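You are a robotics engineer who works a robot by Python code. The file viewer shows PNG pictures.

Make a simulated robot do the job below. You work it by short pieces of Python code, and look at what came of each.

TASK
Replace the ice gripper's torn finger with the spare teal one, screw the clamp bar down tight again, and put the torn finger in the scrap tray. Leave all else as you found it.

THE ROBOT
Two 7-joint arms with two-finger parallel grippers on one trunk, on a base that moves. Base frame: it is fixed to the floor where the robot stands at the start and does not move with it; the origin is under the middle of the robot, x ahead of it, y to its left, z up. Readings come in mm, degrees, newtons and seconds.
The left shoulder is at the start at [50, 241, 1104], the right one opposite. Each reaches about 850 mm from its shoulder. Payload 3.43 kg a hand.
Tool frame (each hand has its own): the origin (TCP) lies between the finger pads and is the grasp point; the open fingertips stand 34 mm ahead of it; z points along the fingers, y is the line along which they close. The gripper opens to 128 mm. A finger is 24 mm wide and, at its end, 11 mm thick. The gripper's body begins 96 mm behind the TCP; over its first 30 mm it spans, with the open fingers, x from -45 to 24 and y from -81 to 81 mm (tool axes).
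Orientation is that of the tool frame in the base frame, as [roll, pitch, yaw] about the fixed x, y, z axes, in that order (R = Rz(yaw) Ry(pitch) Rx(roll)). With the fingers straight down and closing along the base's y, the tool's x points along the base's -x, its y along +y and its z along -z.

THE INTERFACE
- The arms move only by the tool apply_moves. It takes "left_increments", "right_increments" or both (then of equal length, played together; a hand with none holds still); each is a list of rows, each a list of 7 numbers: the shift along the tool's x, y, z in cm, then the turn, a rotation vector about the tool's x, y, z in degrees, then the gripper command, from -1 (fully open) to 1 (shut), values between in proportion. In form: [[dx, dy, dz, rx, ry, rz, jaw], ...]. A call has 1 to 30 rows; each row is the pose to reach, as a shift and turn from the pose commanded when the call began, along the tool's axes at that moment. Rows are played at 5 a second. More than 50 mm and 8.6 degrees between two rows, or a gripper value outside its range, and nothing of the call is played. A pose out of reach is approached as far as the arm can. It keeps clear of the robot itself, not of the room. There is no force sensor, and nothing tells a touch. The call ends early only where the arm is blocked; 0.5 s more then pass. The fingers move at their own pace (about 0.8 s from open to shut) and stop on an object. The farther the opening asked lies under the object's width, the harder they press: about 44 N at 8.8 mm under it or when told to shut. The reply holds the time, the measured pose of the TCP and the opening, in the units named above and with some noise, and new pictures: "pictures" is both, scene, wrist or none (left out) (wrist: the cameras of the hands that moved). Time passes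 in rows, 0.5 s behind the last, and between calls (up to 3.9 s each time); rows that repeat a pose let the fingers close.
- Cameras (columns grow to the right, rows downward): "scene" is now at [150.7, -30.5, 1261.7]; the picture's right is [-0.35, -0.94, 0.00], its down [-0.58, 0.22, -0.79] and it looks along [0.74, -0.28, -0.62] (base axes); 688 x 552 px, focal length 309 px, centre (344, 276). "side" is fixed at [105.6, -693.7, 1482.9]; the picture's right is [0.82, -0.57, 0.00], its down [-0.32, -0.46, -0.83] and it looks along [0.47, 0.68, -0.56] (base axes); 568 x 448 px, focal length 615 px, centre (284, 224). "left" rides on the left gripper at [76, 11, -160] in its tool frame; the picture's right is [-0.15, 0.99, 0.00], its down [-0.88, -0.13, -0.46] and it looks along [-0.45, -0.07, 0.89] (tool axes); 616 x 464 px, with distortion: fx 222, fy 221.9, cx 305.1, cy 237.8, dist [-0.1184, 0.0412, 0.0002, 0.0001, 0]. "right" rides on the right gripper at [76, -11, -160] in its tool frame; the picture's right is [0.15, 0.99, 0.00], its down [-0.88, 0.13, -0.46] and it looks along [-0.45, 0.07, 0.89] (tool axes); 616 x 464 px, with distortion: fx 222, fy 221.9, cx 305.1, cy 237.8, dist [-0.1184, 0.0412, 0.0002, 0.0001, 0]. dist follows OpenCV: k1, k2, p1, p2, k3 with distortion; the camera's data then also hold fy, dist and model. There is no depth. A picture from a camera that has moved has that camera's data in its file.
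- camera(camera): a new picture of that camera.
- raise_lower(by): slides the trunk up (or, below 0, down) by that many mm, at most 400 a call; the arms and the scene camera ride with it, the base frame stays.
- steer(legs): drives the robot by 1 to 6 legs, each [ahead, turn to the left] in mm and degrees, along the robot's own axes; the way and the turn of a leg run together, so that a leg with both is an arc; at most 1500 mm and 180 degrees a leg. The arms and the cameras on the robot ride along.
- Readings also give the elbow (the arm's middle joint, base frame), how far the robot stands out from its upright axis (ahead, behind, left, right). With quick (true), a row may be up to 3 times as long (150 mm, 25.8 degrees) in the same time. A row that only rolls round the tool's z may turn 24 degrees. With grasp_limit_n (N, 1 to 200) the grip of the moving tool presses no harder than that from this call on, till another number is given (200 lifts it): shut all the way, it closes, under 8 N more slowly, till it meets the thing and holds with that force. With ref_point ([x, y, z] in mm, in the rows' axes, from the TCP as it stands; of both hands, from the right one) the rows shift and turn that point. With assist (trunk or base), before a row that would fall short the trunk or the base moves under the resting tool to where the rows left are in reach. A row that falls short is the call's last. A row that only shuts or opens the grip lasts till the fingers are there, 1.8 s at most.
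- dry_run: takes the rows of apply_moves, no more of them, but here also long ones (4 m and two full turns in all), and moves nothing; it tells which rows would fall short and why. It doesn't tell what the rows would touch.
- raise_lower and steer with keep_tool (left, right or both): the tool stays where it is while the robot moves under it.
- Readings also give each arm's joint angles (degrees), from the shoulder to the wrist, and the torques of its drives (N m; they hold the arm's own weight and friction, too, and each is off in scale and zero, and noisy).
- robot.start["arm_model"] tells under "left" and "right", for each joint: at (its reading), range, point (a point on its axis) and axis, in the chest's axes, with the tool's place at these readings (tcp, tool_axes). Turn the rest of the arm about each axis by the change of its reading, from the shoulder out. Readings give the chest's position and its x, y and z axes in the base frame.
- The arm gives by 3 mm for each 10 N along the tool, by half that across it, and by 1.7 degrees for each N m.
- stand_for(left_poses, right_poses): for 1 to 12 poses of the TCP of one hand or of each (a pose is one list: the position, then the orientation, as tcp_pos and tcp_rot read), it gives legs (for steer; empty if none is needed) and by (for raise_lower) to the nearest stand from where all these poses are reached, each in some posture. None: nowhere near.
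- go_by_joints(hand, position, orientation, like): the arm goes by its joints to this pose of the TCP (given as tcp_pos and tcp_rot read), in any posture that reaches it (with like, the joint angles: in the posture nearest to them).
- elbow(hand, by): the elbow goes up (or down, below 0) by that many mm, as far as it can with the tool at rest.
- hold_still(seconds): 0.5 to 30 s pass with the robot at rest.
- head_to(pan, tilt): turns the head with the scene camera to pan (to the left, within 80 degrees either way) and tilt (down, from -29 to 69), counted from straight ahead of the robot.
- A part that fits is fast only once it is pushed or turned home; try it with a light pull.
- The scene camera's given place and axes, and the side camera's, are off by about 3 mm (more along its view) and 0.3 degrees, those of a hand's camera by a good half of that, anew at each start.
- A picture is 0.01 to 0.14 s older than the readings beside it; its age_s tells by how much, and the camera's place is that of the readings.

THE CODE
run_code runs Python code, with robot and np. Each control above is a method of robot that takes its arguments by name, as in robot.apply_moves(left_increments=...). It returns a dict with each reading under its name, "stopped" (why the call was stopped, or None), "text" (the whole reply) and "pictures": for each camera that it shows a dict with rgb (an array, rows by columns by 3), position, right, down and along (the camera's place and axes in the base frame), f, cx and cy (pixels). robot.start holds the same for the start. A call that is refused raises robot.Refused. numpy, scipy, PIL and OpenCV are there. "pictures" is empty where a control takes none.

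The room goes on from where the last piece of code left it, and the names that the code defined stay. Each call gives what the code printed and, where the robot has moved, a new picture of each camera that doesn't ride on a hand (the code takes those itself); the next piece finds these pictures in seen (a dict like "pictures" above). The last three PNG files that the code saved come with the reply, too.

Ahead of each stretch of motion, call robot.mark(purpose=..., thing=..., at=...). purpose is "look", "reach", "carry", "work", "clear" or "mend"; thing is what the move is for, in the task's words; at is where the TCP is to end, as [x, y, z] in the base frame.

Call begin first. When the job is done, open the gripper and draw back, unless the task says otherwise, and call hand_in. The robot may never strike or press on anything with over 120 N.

Request:
begin()

```text
The code runs in /workdir/runs/start0.
time_s: 0.0
left_tcp_pos: [432.4, 83.8, 1186.6]
left_tcp_rot: [-179.9, 0.0, -179.9]
left_finger_gap: 128.0
left_joint angles: [126.7, 16.8, -84.7, 70.1, 120.1, -115.2, 62.0]
left_joint torques: [12.59, -0.03, 5.15, -2.02, -0.13, 0.01, -0.08]
left_elbow: [292.2, 309.5, 1285.5]
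right_tcp_pos: [302.9, -217.9, 1133.4]
right_tcp_rot: [180.0, 0.0, -180.0]
right_finger_gap: 127.9
right_joint angles: [-7.2, 139.1, 44.3, 113.5, -33.6, 92.0, -131.8]
right_joint torques: [5.7, 3.57, 3.48, -4.78, -0.01, 0.06, 0.0]
right_elbow: [93.4, -433.8, 1344.9]
trunk travel left (down, up): [-275.0, 126.0]
robot x, y, heading: [2.1, 4.8, 0.0]
stands out: [479.0, 280.0, 377.0, 506.0]
chest position: [-0.1, 0.6, 1103.6]
chest axes: [[1.0, 0.0, 0.0], [0.0, 1.0, 0.0], [0.0, 0.0, 1.0]]
head pan, tilt: [-20.8, 38.0]
at 0 s; pictures: scene, side
```

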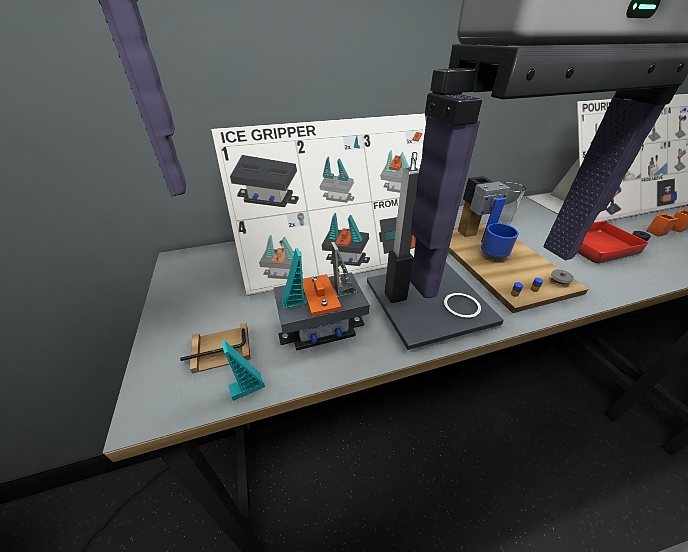

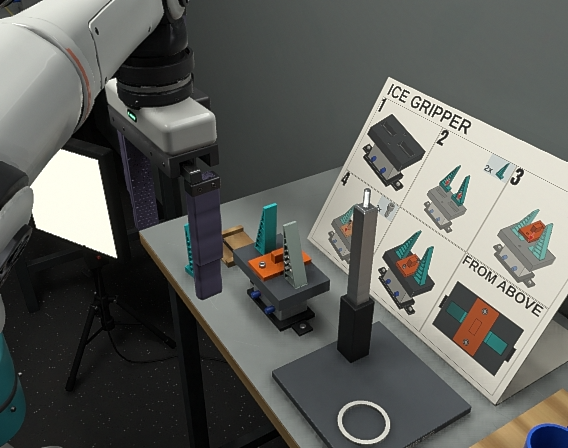

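```python
from PIL import Image
import cv2, json
print(robot.start.keys())
print(robot.start['text'])
P={}
for c in ['scene','side','left','right']:
    r=robot.camera(camera=c)
    p=r['pictures'][c]; P[c]=p
    print(c,{k:v for k,v in p.items() if k!='rgb'})
def crop(p,box,s,name):
    im=Image.fromarray(p['rgb']).crop(box); im=im.resize((int(im.width*s),int(im.height*s)),Image.LANCZOS); im.save(name)
crop(P['scene'],(160,110,460,420),4,'a.png')
Image.fromarray(np.hstack([P['left']['rgb'],P['right']['rgb']])).save('b.png')
crop(P['side'],(160,60,568,448),3,'c.png')
print(robot.start['arm_model'])
```

```text
dict_keys(['stopped', 'text', 'time_s', 'left_tcp_pos', 'left_tcp_rot', 'left_finger_gap', 'left_joint angles', 'left_joint torques', 'left_elbow', 'right_tcp_pos', 'right_tcp_rot', 'right_finger_gap', 'right_joint angles', 'right_joint torques', 'right_elbow', 'trunk travel left (down, up)', 'robot x, y, heading', 'stands out', 'chest position', 'chest axes', 'head pan, tilt', 'pictures', 'arm_model'])
time_s: 0.0
left_tcp_pos: [432.4, 83.8, 1186.6]
left_tcp_rot: [-179.9, 0.0, -179.9]
left_finger_gap: 128.0
left_joint angles: [126.7, 16.8, -84.7, 70.1, 120.1, -115.2, 62.0]
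left_joint torques: [12.59, -0.03, 5.15, -2.02, -0.13, 0.01, -0.08]
left_elbow: [292.2, 309.5, 1285.5]
right_tcp_pos: [302.9, -217.9, 1133.4]
right_tcp_rot: [180.0, 0.0, -180.0]
right_finger_gap: 127.9
right_joint angles: [-7.2, 139.1, 44.3, 113.5, -33.6, 92.0, -131.8]
right_joint torques: [5.7, 3.57, 3.48, -4.78, -0.01, 0.06, 0.0]
right_elbow: [93.4, -433.8, 1344.9]
trunk travel left (down, up): [-275.0, 126.0]
robot x, y, heading: [2.1, 4.8, 0.0]
stands out: [479.0, 280.0, 377.0, 506.0]
chest position: [-0.1, 0.6, 1103.6]
chest axes: [[1.0, 0.0, 0.0], [0.0, 1.0, 0.0], [0.0, 0.0, 1.0]]
head pan, tilt: [-20.8, 38.0]
scene {'position': array([ 150.7,  -30.5, 1261.7]), 'right': array([-0.3543, -0.9351,  0.    ]), 'down': array([-0.5756,  0.2181, -0.7881]), 'along': array([ 0.737 , -0.2792, -0.6155]), 'f': 308.9, 'cx': 344.0, 'cy': 276.0, 'age_s': 0.028}
side {'position': array([ 105.6, -693.7, 1482.9]), 'right': array([ 0.8196, -0.573 ,  0.    ]), 'down': array([-0.3223, -0.461 , -0.8268]), 'along': array([ 0.4737,  0.6776, -0.5625]), 'f': 615.4, 'cx': 284.0, 'cy': 224.0, 'age_s': 0.05}
left {'position': array([ 357.6,   95. , 1346.3]), 'right': array([0.1451, 0.9894, 0.0013]), 'down': array([ 0.8799, -0.1297,  0.457 ]), 'along': array([ 0.4523, -0.0653, -0.8894]), 'f': 222.0, 'cx': 305.1, 'cy': 237.8, 'fy': 221.9, 'dist': array([-1.184e-01,  4.120e-02,  2.000e-04,  1.000e-04,  0.000e+00]), 'model': 'radial', 'age_s': 0.052}
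right {'position': array([ 225.6, -228.7, 1294.1]), 'right': array([-1.459e-01,  9.893e-01,  5.000e-04]), 'down': array([0.8803, 0.1296, 0.4563]), 'along': array([ 0.4514,  0.067 , -0.8898]), 'f': 222.0, 'cx': 305.1, 'cy': 237.8, 'fy': 221.9, 'dist': array([-1.184e-01,  4.120e-02,  2.000e-04,  1.000e-04,  0.000e+00]), 'model': 'radial', 'age_s': 0.054}
{'left': {'at': [126.66, 16.79, -84.65, 70.14, 120.1, -115.17, 62.01], 'range': [[-66.0, 170.0], [-23.0, 147.0], [-147.0, 147.0], [2.0, 144.0], [-164.0, 164.0], [-115.0, 115.0], [-172.0, 172.0]], 'point': [[50.0, 176.7, 0.0], [50.0, 241.1, 0.0], [121.4, 268.0, 53.2], [291.6, 311.6, 182.1], [345.7, 246.9, 232.1], [432.5, 84.0, 319.0], [432.5, 84.0, 264.0]], 'axis': [[0.0, -1.0, 0.0], [-0.5971, 0.0, 0.8022], [-0.768, -0.2889, -0.5716], [0.6161, -0.0892, -0.7826], [-0.4256, 0.7984, -0.426], [-0.8824, -0.4705, -0.0002], [-0.0006, 0.0006, 1.0]], 'slides': [False, False, False, False, False, False, False], 'tcp': [432.6, 83.9, 83.0], 'tool_axes': [[-1.0, -0.0014, -0.0006], [-0.0014, 1.0, -0.0006], [0.0006, -0.0006, -1.0]]}, 'right': {'at': [-7.22, 139.07, 44.32, 113.51, -33.58, 91.99, -131.77], 'range': [[-66.0, 170.0], [-23.0, 147.0], [-147.0, 147.0], [2.0, 144.0], [-164.0, 164.0], [-115.0, 115.0], [-172.0, 172.0]], 'point': [[50.0, -176.8, 0.0], [50.0, -241.2, 0.0], [58.8, -302.1, 69.7], [94.8, -433.7, 239.6], [166.6, -369.9, 259.6], [302.4, -217.9, 266.8], [302.4, -217.9, 211.8]], 'axis': [[0.0, -1.0, 0.0], [-0.9921, 0.0, 0.1257], [0.095, -0.6551, 0.7495], [-0.6342, 0.5405, 0.5528], [0.6657, 0.7454, 0.0349], [-0.7458, 0.6661, 0.0], [0.0001, 0.0001, -1.0]], 'slides': [False, False, False, False, False, False, False], 'tcp': [302.4, -217.8, 30.8], 'tool_axes': [[-1.0, 0.0, -0.0001], [0.0, 1.0, 0.0001], [0.0001, 0.0001, -1.0]]}}
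at 0 s; pictures: a.png, b.png, c.png
```

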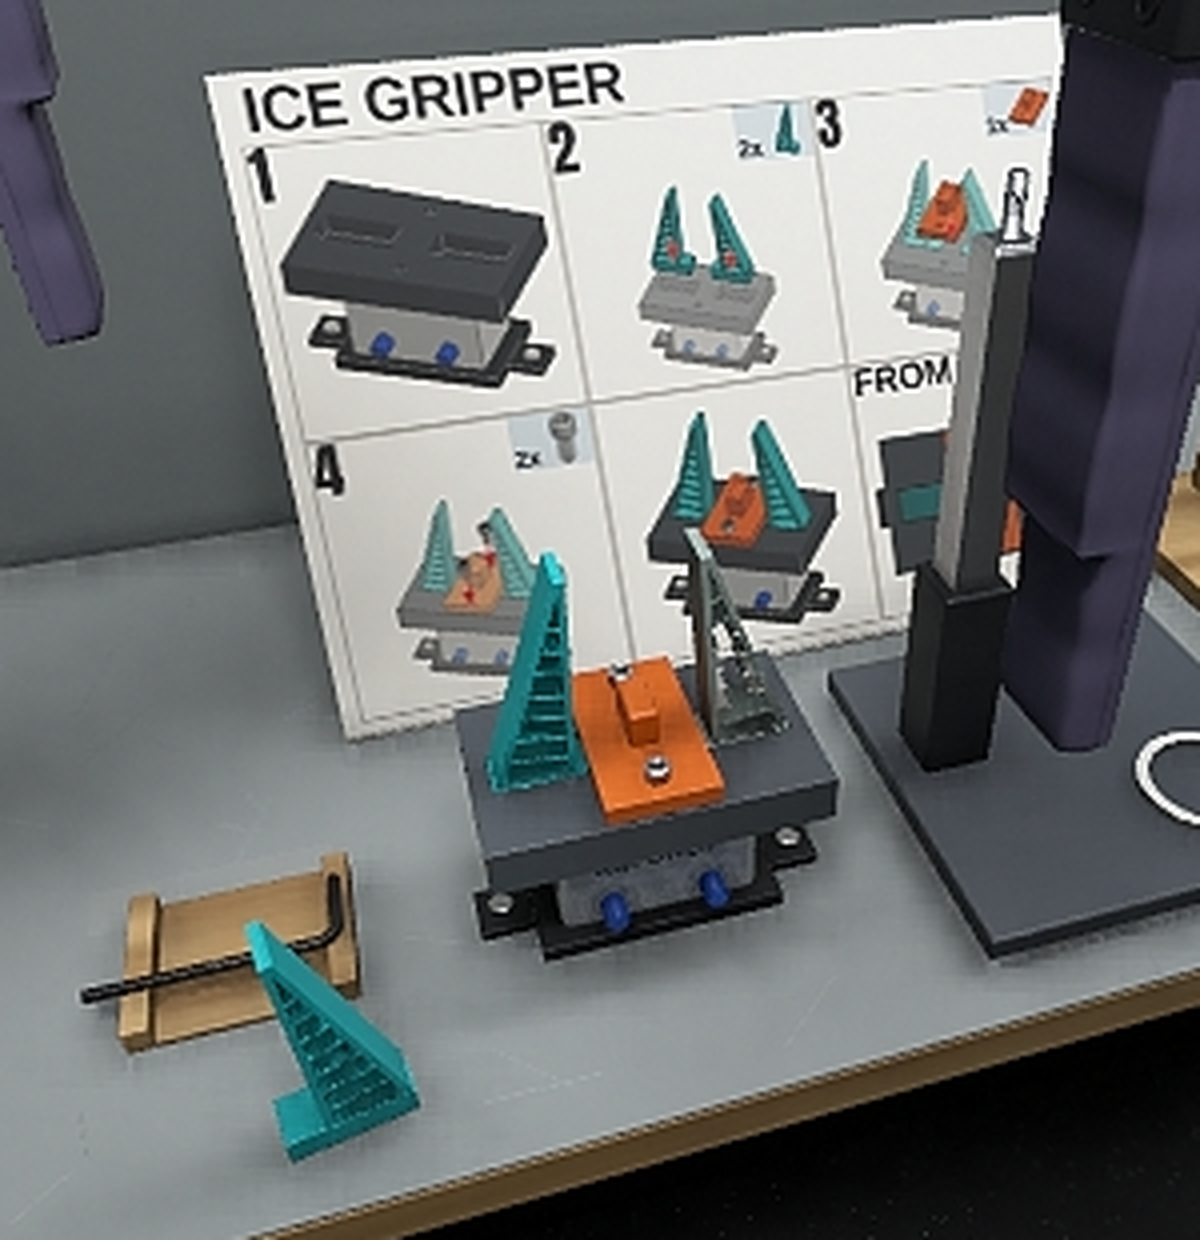

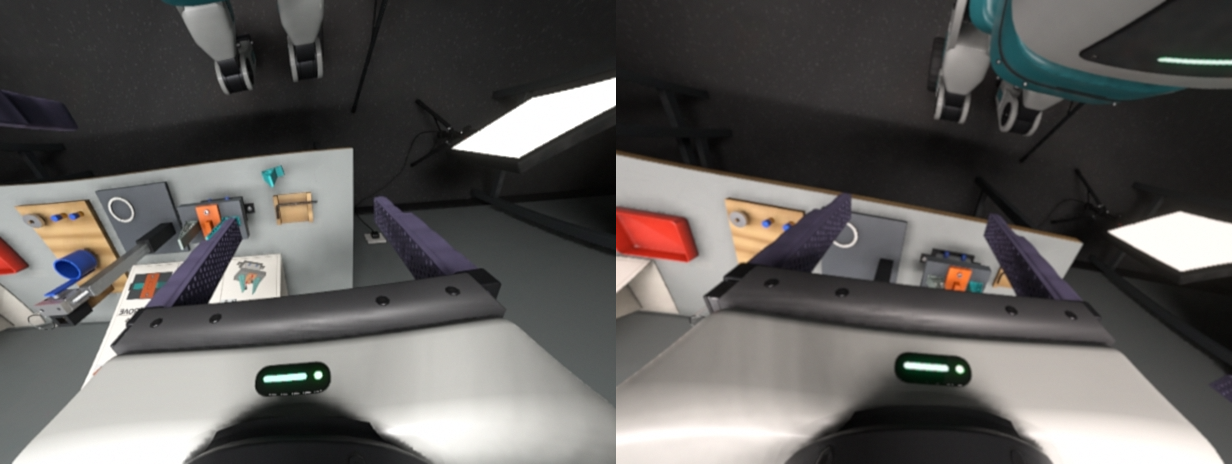

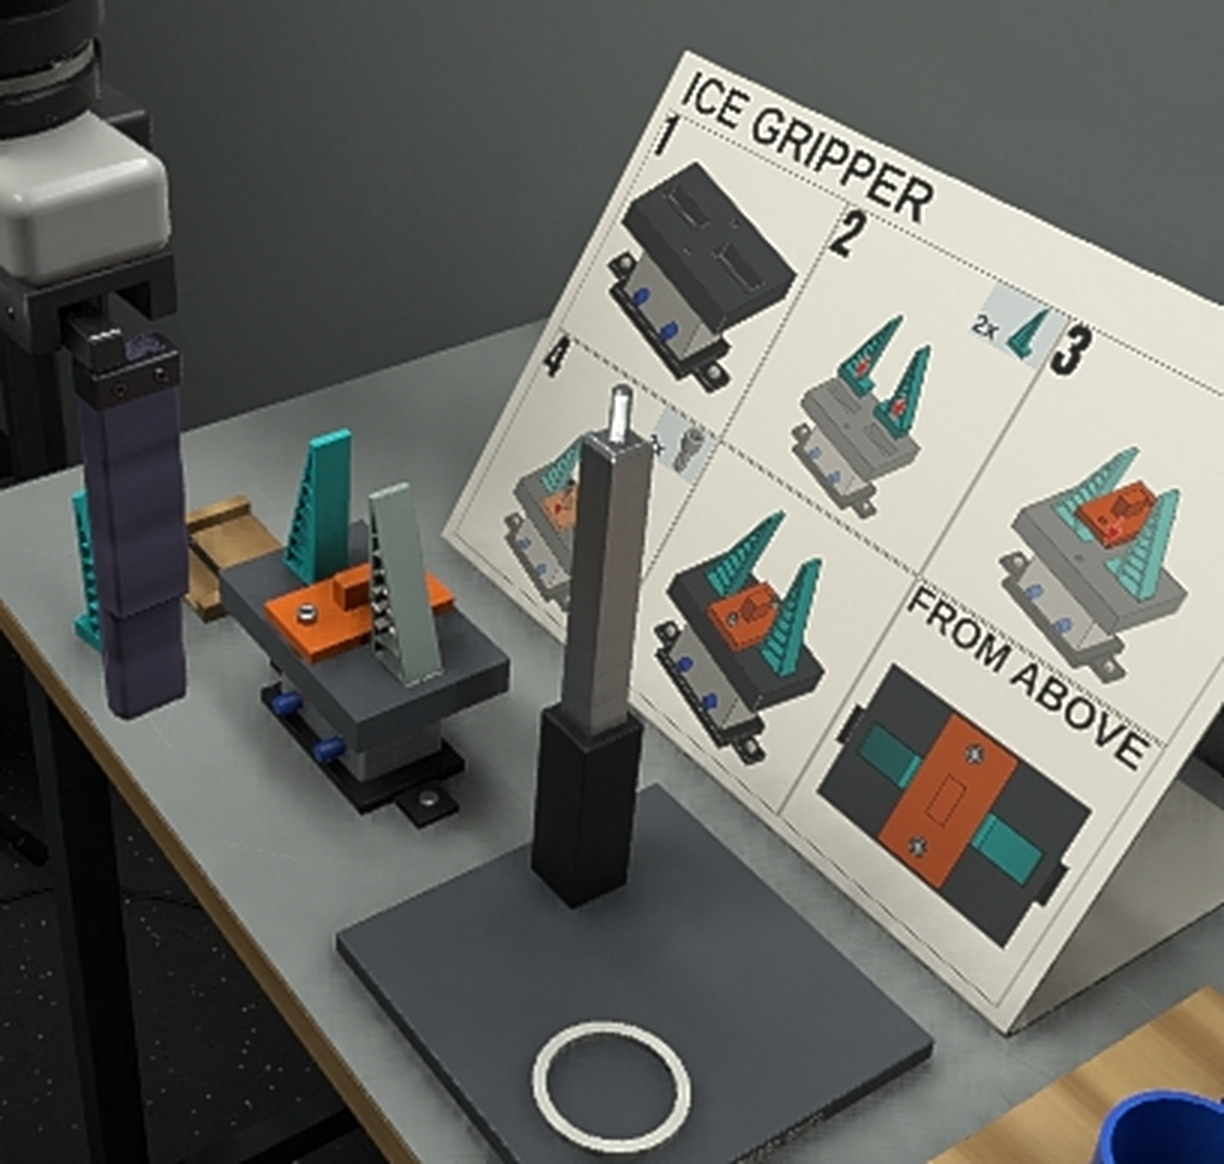

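```python
from scipy.spatial.transform import Rotation as Rot
from PIL import ImageDraw
np.set_printoptions(precision=2,suppress=True,linewidth=160)
def Kd(p):
    K=np.array([[p['f'],0,p['cx']],[0,p.get('fy',p['f']),p['cy']],[0,0,1.]])
    d=np.array(p.get('dist',np.zeros(5)),float)
    return K,d
def Rc(p):
    R=np.array([p['right'],p['down'],p['along']],float).T
    u,s,vt=np.linalg.svd(R); return u@vt
def ray(p,uv):
    K,d=Kd(p)
    n=cv2.undistortPointsIter(np.array([[uv]],float),K,d,None,None,(3,100,1e-9))[0,0]
    v=Rc(p)@np.array([n[0],n[1],1.]); return np.array(p['position'],float),v/np.linalg.norm(v)
def onz(p,uv,z):
    o,v=ray(p,uv); return o+v*(z-o[2])/v[2]
def proj(p,X):
    K,d=Kd(p); X=np.atleast_2d(np.array(X,float))
    Xc=(X-p['position'])@Rc(p)
    return cv2.projectPoints(Xc,np.zeros(3),np.zeros(3),K,d)[0][:,0]
def tri(*obs):
    A=np.zeros((3,3));b=np.zeros(3);L=[]
    for p,uv in obs:
        o,v=ray(p,uv);M=np.eye(3)-np.outer(v,v);A+=M;b+=M@o;L.append((o,M))
    X=np.linalg.solve(A,b)
    return X,[round(float(np.linalg.norm(M@(X-o))),2) for o,M in L]
def zoom(p,box,s,name,pts=None,grid=10,gamma=1,lines=None):
    rgb=p['rgb'] if isinstance(p,dict) else p
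    if gamma!=1: rgb=(255*(rgb/255.)**gamma).astype(np.uint8)
    im=Image.fromarray(rgb).crop(box); im=im.resize((int(im.width*s),int(im.height*s)),Image.BICUBIC)
    d=ImageDraw.Draw(im)
    f=lambda u,v:((u+.5-box[0])*s,(v+.5-box[1])*s)
    if grid:
        for u in range(-(-box[0]//grid)*grid,box[2],grid):
            x=f(u,0)[0]; d.line([x,0,x,8],fill='yellow'); d.text((x+2,8),str(u),fill='yellow')
        for v in range(-(-box[1]//grid)*grid,box[3],grid):
            y=f(0,v)[1]; d.line([0,y,8,y],fill='yellow'); d.text((10,y-5),str(v),fill='yellow')
    if pts is not None:
        for u,v in pts:
            x,y=f(u,v); d.line([x-5,y,x+5,y],fill='red'); d.line([x,y-5,x,y+5],fill='red')
    if lines is not None:
        for l in lines:
            d.line([f(*q) for q in l],fill='magenta')
    if name: im.save(name)
    return im
def avgpic(c,n=6):
    ps=[robot.camera(camera=c)['pictures'][c] for i in range(n)]
    p=dict(ps[-1]); p['rgb']=np.mean([q['rgb'] for q in ps],0).round().astype(np.uint8)
    for k in ['position','right','down','along']: p[k]=np.mean([q[k] for q in ps],0)
    return p
S0=avgpic('scene');D0=avgpic('side');L0=avgpic('left');R0=avgpic('right')
zoom(S0,(260,230,380,360),9,'a.png')
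zoom(D0,(220,190,340,345),8,'b.png')
zoom(S0,(170,310,280,410),10,'c.png')
```

```text
at 0 s; pictures: a.png, b.png, c.png
```

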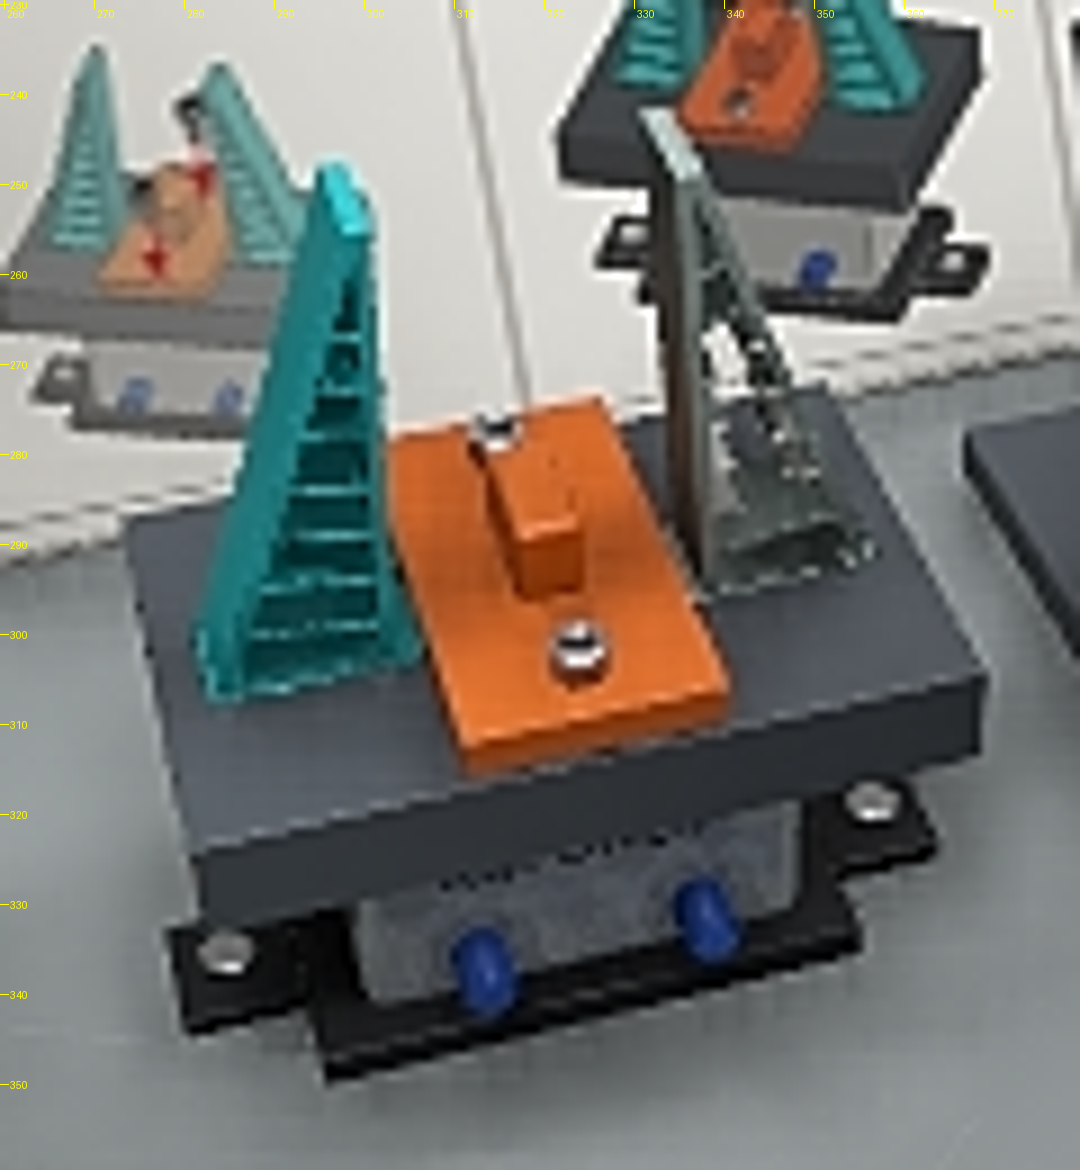

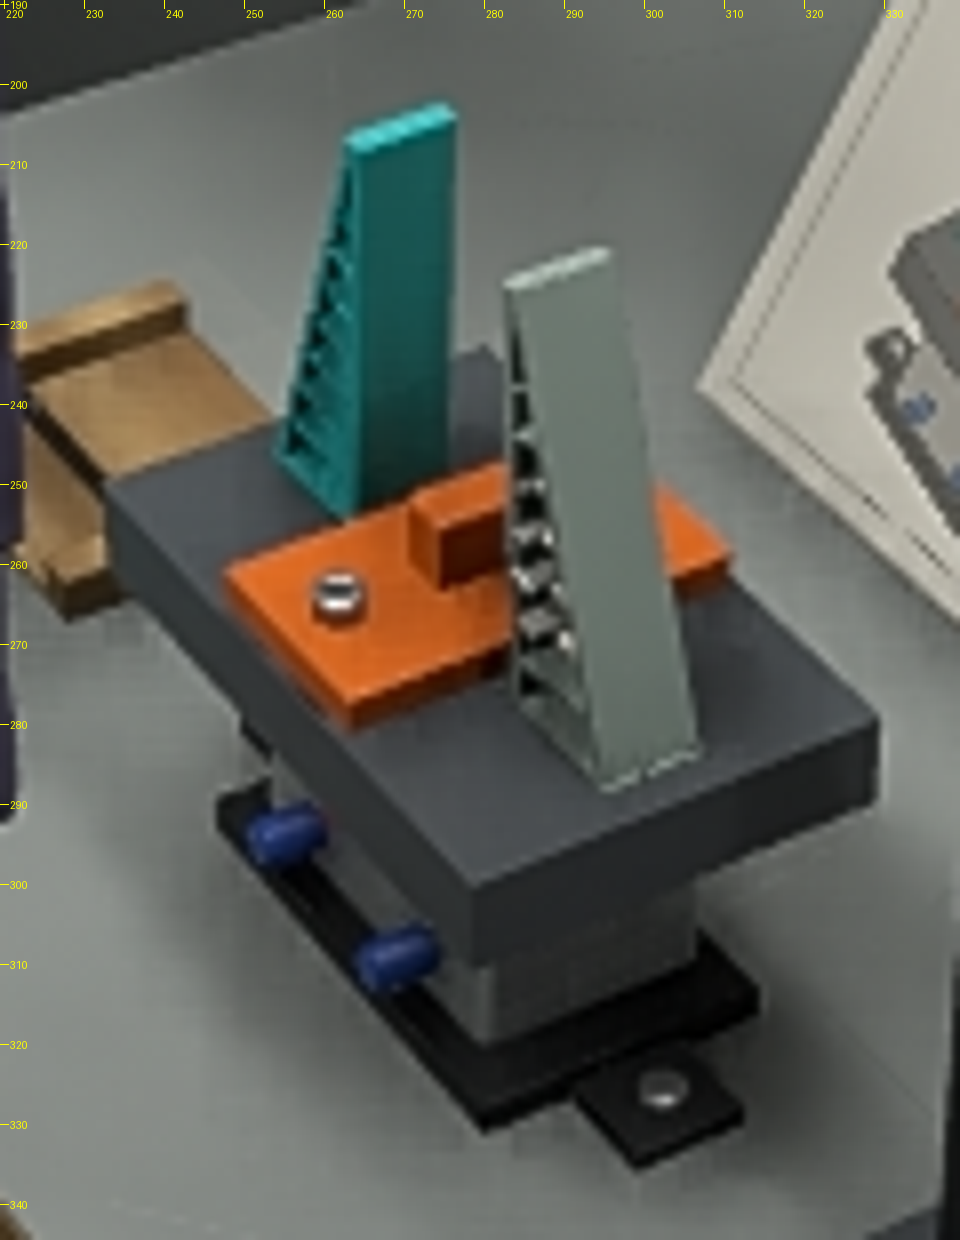

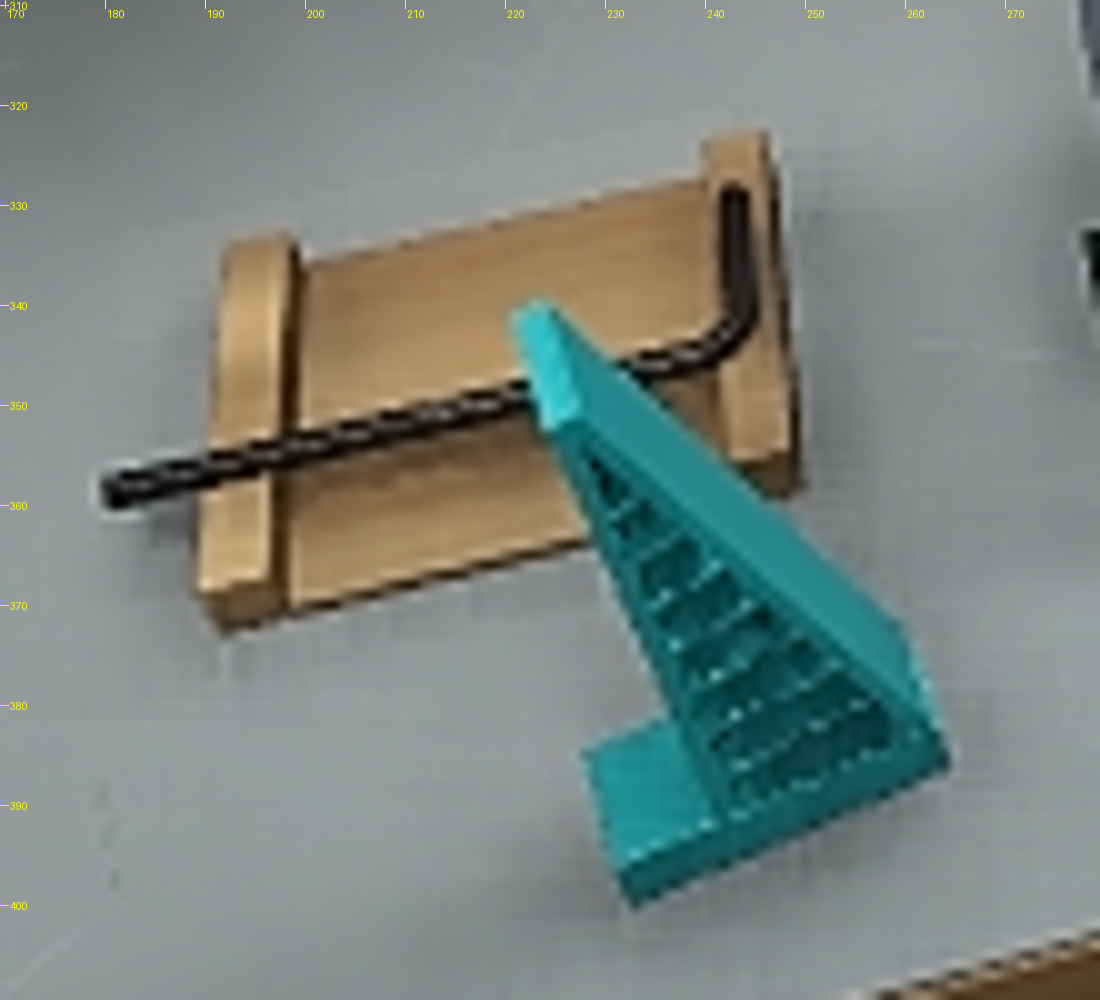

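```python
def Z(box,s): return lambda x,y:(box[0]+x/s-.5,box[1]+y/s-.5)
a=Z((260,230),9);b=Z((220,190),8);c=Z((170,310),10)
pairs={'plate near-left':(a(191,852),b(105,485)),'plate near-right':(a(988,675),b(477,888)),'plate far-right':(a(826,381),b(879,715)),'plate far-left':(a(122,519),b(487,343)),
'bar nl':(a(463,743),b(223,571)),'bar nr':(a(730,684),b(350,704)),'bar fr':(a(600,397),b(732,553)),
'screw near':(a(579,643),b(339,589)),'knob nl':(a(518,530),b(409,499)),'knob nr':(a(580,519),b(439,526)),
'teal tip near':(a(356,228),b(351,147)),'teal tip far':(a(333,165),b(449,106)),'torn tip near':(a(688,172),b(511,286)),'torn tip far':(a(656,112),b(606,251)),
'base nr low':(a(862,948),b(486,1134)),'bolt r':(a(873,798),b(663,1085)),'torn foot outer near':(a(875,560),b(607,792)),'teal foot outer near':(a(215,702),b(277,459)),
'rest fl':(c(225,237),b(165,280))}
for k,(u,v) in pairs.items(): print(k,*tri((S0,u),(D0,v)))
zoom(L0,(160,150,330,270),7,'a.png')
zoom(R0,(280,230,420,310),8,'b.png')
zoom(S0,(440,90,688,330),5,'c.png')
```

```text
plate near-left [461.14 -53.85 941.96] [0.91, 0.91]
plate near-right [ 453.19 -185.9   942.81] [0.7, 0.7]
plate far-right [ 534.82 -189.77  944.57] [1.27, 1.27]
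plate far-left [543.27 -58.56 943.62] [0.87, 0.87]
bar nl [459.61 -98.02 951.06] [1.31, 1.31]
bar nr [ 457.48 -142.    951.07] [1.19, 1.19]
bar fr [ 536.1  -145.84  951.67] [1.4, 1.4]
screw near [ 469.41 -120.51  956.83] [1.15, 1.15]
knob nl [ 487.21 -116.5   967.01] [1.78, 1.78]
knob nr [ 486.44 -126.71  967.35] [1.42, 1.42]
teal tip near [ 489.91  -96.03 1029.05] [2.22, 2.22]
teal tip far [ 509.18  -96.83 1029.53] [1.08, 1.08]
torn tip near [ 487.52 -147.06 1029.16] [1.71, 1.71]
torn tip far [ 505.81 -148.11 1029.33] [1.46, 1.46]
base nr low [ 465.65 -170.26  867.9 ] [0.85, 0.85]
bolt r [ 494.14 -184.09  874.93] [0.8, 0.8]
torn foot outer near [ 484.93 -178.97  943.89] [1.22, 1.22]
teal foot outer near [492.2  -64.46 941.89] [1.51, 1.51]
rest fl [553.96  80.34 877.57] [1.91, 1.91]
at 0 s; pictures: a.png, b.png, c.png
```

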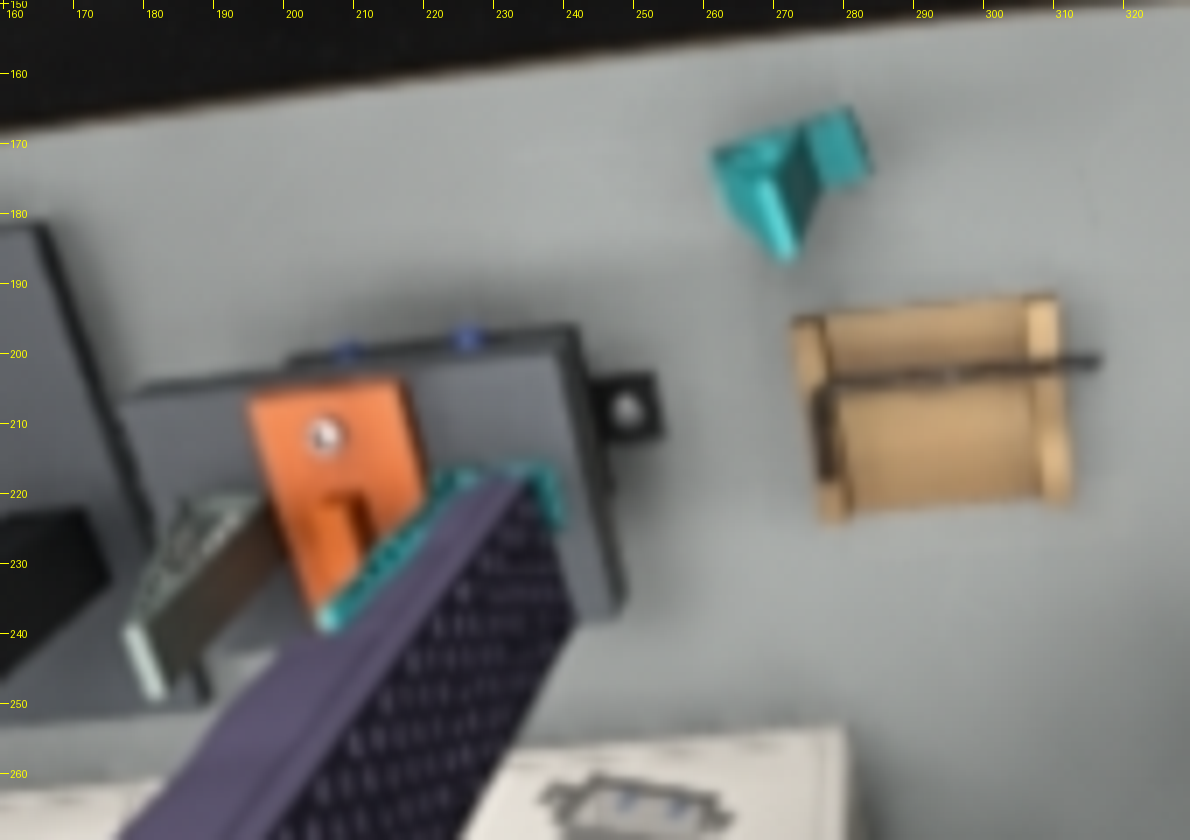

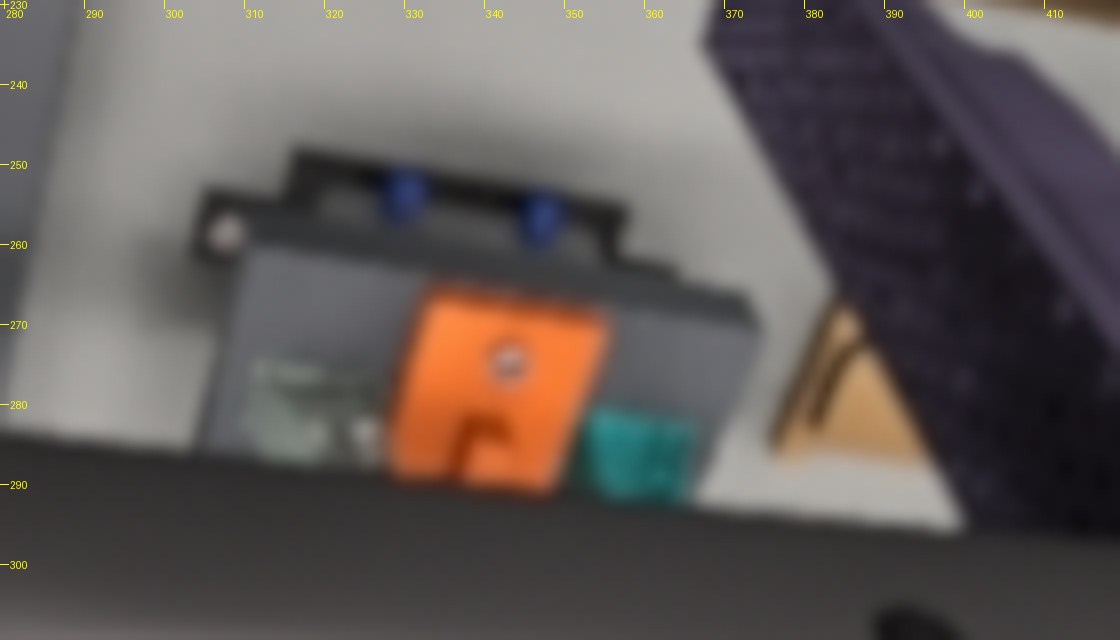

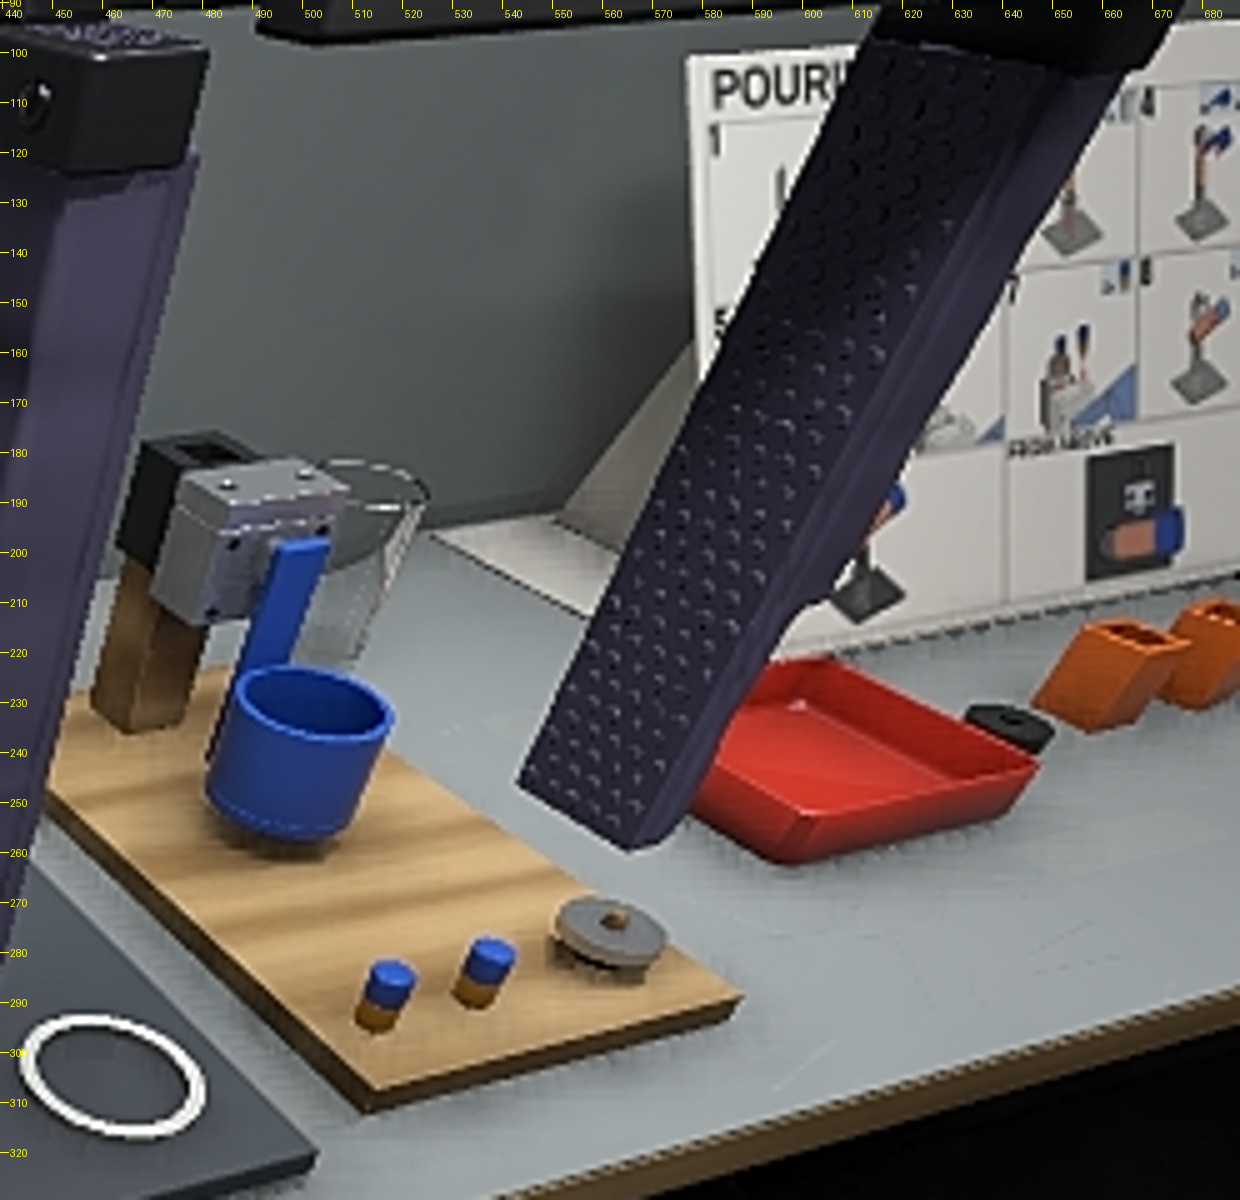

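```python
l=Z((160,150),7); e=Z((440,90),5)
pairs={'key end':(c(103,493),l(1101,360)),'key tip':(c(732,188),l(827,478)),'key bend':(c(735,338),l(825,388)),
'spare toe near':(c(620,877),l(851,107)),'spare toe far':(c(581,753),l(873,172)),'spare heel near':(c(948,742),l(712,152)),
'spare tip near':(c(562,422),l(768,185)),'spare tip far':(c(531,306),l(787,259)),
'rest nl':(c(197,587),l(1057,295)),'rest nr':(c(790,448),l(793,319)),'rest fr':(c(767,130),l(820,522)),'rest fl':(c(225,237),l(1072,499)),
'screw near':(a(579,643),l(325,437)),'torn tip near':(a(688,172),l(134,627)),'torn tip far':(a(656,112),l(155,695)),'plate nl':(a(191,852),l(556,348)),'bar nl':(a(463,743),l(400,381)),'bar nr':(a(730,684),l(250,403))}
for k,(u,v) in pairs.items(): print(k,*tri((S0,u),(L0,v)))
print('post top',tri((S0,(414,152)),(D0,(366.5,189))))
print('post base corners',[onz(D0,uv,876) for uv in [(272,372),(470,408),(379,322)]])
print('tray',[onz(S0,e(*q),890) for q in [(1038,765),(812,815),(830,660)]],onz(S0,e(790,862),866))
print('card tl',tri((S0,(211,128)),(D0,(388,76))),'card bl',tri((S0,(246,295)),(D0,(307,238))), 'br',onz(D0,(495,404),866))
print('table edge',[onz(S0,uv,866) for uv in [(104,453),(688,277),(160,252)]])
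print('far screw',onz(S0,a(496,428),957))
zoom(R0,(0,130,220,330),5,'a.png')
zoom(D0,(380,170,568,400),6,'b.png')
zoom(D0,(330,70,568,260),5,'c.png')
```

```text
key end [510.5   98.87 875.63] [0.41, 0.41]
key tip [537.43   4.28 877.03] [2.03, 2.03]
key bend [508.95   8.35 872.17] [2.6, 2.6]
spare toe near [424.04  33.56 865.76] [1.36, 1.36]
spare toe far [443.86  36.79 868.47] [1.48, 1.48]
spare heel near [431.25 -12.01 862.44] [1.63, 1.63]
spare tip near [427.35  20.7  955.07] [1.21, 1.21]
spare tip far [445.9   22.35 957.27] [0.8, 0.8]
rest nl [488.93  86.97 873.27] [1.52, 1.52]
rest nr [485.36   2.78 870.54] [2.36, 2.36]
rest fr [554.88  -2.33 871.15] [2.05, 2.05]
rest fl [556.29  82.62 876.96] [1.58, 1.58]
screw near [ 476.9  -119.88  948.93] [3.07, 3.07]
torn tip near [ 494.25 -146.04 1023.83] [3.7, 3.7]
torn tip far [ 512.92 -147.63 1024.04] [3.16, 3.16]
plate nl [465.65 -51.77 936.67] [2.65, 2.65]
bar nl [466.28 -96.31 943.58] [3.51, 3.51]
bar nr [ 465.74 -142.13  941.92] [3.23, 3.23]
post top (array([ 514.01, -268.84, 1136.53]), [2.73, 2.73])
post base corners [array([ 408.7 , -233.01,  876.  ]), array([ 574.11, -418.92,  876.  ]), array([ 585.51, -242.78,  876.  ])]
tray [array([ 467.5 , -886.31,  890.  ]), array([ 475.17, -750.74,  890.  ]), array([ 570.86, -895.87,  890.  ])] [ 473.31 -751.89  866.  ]
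card tl (array([ 776.11,  -21.05, 1131.76]), [2.32, 2.32]) card bl (array([630.21, -12.4 , 869.98]), [0.45, 0.45]) br [ 612.15 -428.08  866.  ]
table edge [array([403.77, 181.72, 866.  ]), array([ 368.73, -875.49,  866.  ]), array([859.43, 155.73, 866.  ])]
far screw [ 529.59 -123.9   957.  ]
at 0 s; pictures: a.png, b.png, c.png
```

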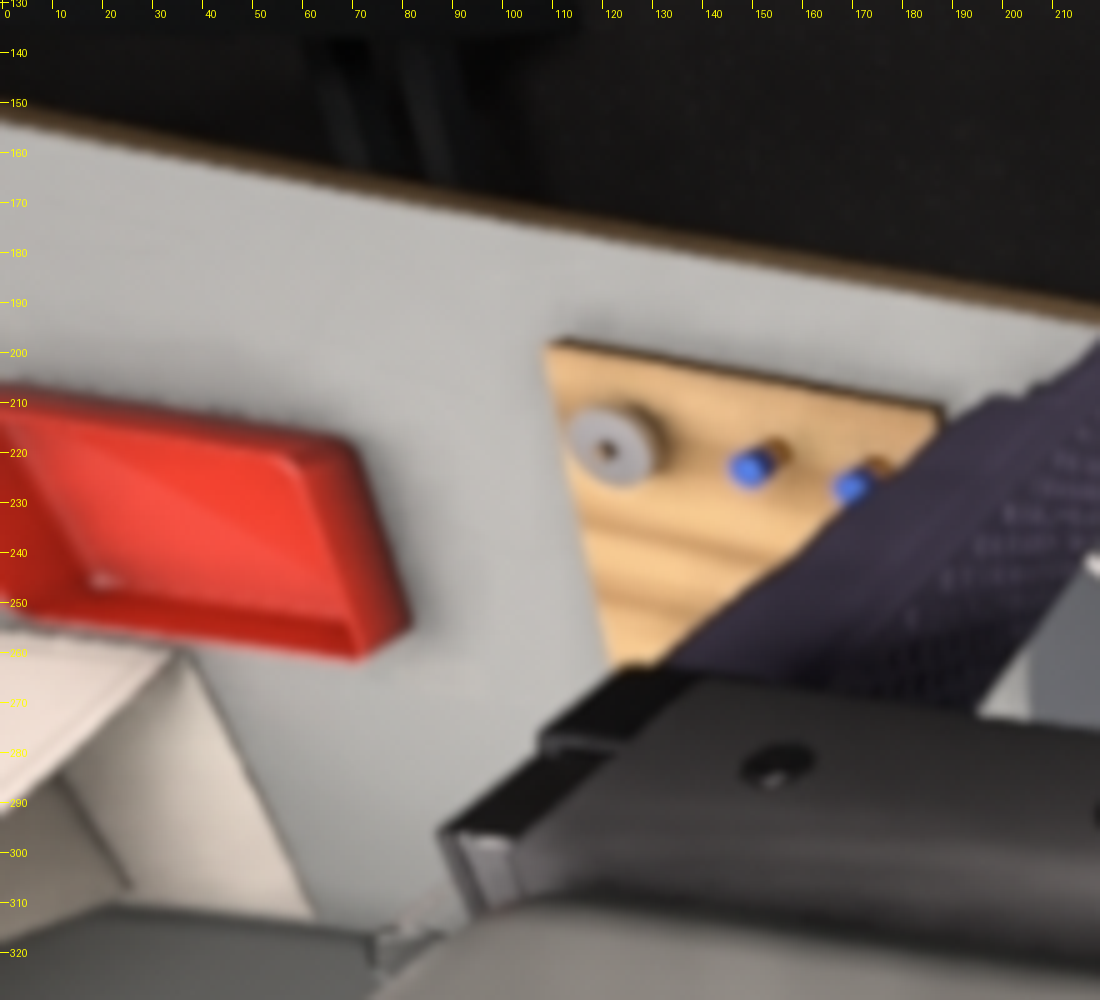

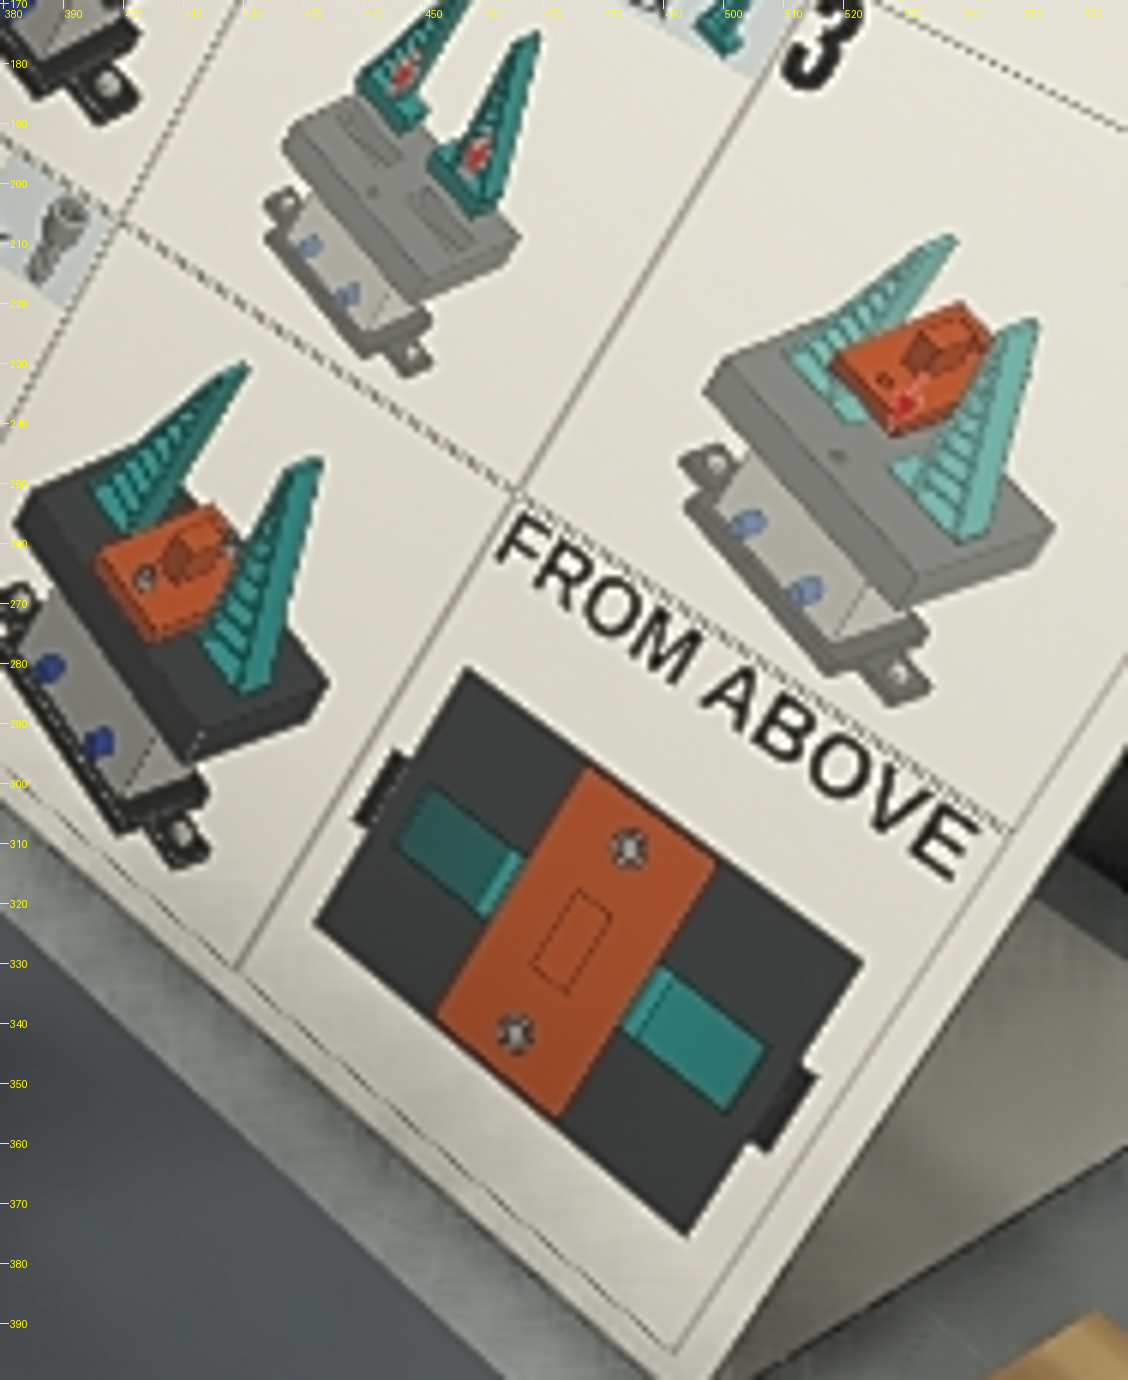

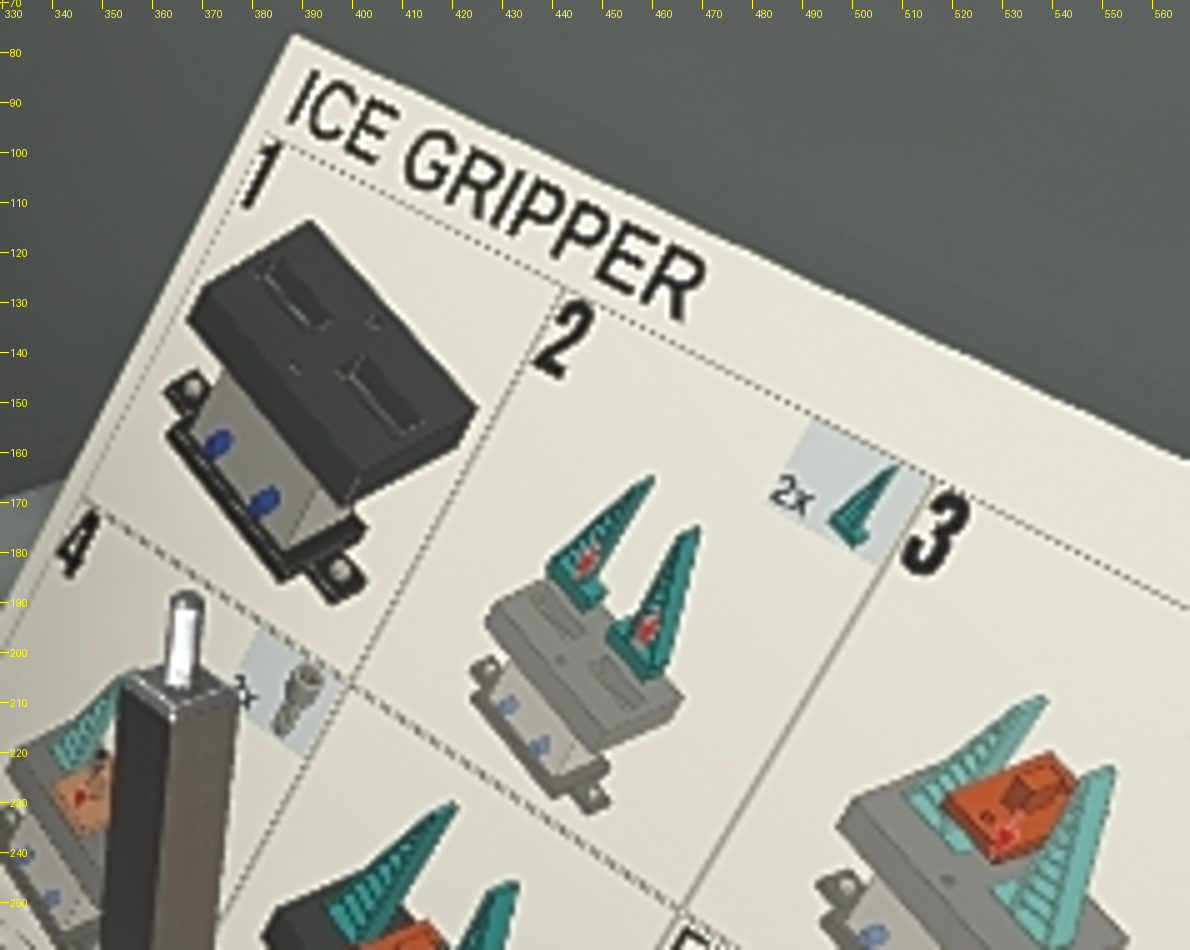

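```python
AM=robot.start['arm_model']
def fk(h,q,chest=(0,0,1103.6),full=False):
    m=AM[h];R=np.eye(3);t=np.zeros(3);pts=[];axs=[]
    for i in range(7):
        a=np.array(m['axis'][i]);a=a/np.linalg.norm(a);p=np.array(m['point'][i])
        pts.append(R@p+t+chest);axs.append(R@a)
        Ri=Rot.from_rotvec(a*np.radians(q[i]-m['at'][i])).as_matrix()
        t=t+R@(p-Ri@p);R=R@Ri
    pos=R@np.array(m['tcp'])+t+chest;Rt=R@np.array(m['tool_axes']).T
    return (pos,Rt,np.array(pts),np.array(axs)) if full else (pos,Rt)
def jac(h,q,chest=(0,0,1103.6)):
    pos,Rt,pts,axs=fk(h,q,chest,True)
    return np.vstack([np.cross(axs,pos-pts).T,axs.T])
def ik(h,pos,R,q0,chest=(0,0,1103.6),it=200):
    q=np.array(q0,float);rg=np.array(AM[h]['range'])
    for i in range(it):
        p,Rt=fk(h,q,chest);e=np.r_[pos-p,200*Rot.from_matrix(R@Rt.T).as_rotvec()]
        if np.linalg.norm(e)<.05:break
        J=jac(h,q,chest);J[3:]*=200
        e=e*min(1,30/np.linalg.norm(e))
        q=np.clip(q+np.degrees(J.T@np.linalg.solve(J@J.T+25*np.eye(6),e)),rg[:,0],rg[:,1])
    return q,np.linalg.norm(e)
def RM(rpy): return Rot.from_euler('xyz',rpy,degrees=True).as_matrix()
def RPY(R): return Rot.from_matrix(R).as_euler('xyz',degrees=True)
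def Rz(a): return Rot.from_euler('z',a,degrees=True).as_matrix()
def Rx(a): return Rot.from_euler('x',a,degrees=True).as_matrix()
def Ry(a): return Rot.from_euler('y',a,degrees=True).as_matrix()
DOWN=np.diag([-1.,1,-1])
def Dn(a): return Rz(a)@DOWN
rs=[robot.camera(camera='left') for i in range(20)]
for k in ['left_tcp_pos','left_tcp_rot','right_tcp_pos','left_joint angles','left_joint torques','right_joint torques','chest position','left_finger_gap','time_s']:
    A=np.array([r[k] for r in rs]); 
    if 'rot' in k: A=A%360
    print(k,A.mean(0),A.std(0))
A=np.array([r['pictures']['left']['position'] for r in rs]);print(A.mean(0),A.std(0))
print(rs[0]['text'])
qL=np.array(AM['left']['at']);qR=np.array(AM['right']['at'])
for ang in (90,-90): print('L pick',ang,ik('left',np.array([510,58,905]),Dn(ang),qL))
for p in ([470,-120,1047],[528,-123,1047]): print('R screw',ik('right',np.array(p),Dn(0),qR),'L',ik('left',np.array(p),Dn(0),qL))
```

```text
Traceback (most recent call last):
  File "code5", line 33, in <module>
    A=np.array([r[k] for r in rs]);
                ~^^^
KeyError: 'left_tcp_pos'
at 0 s; pictures: none, as the robot has not moved
```

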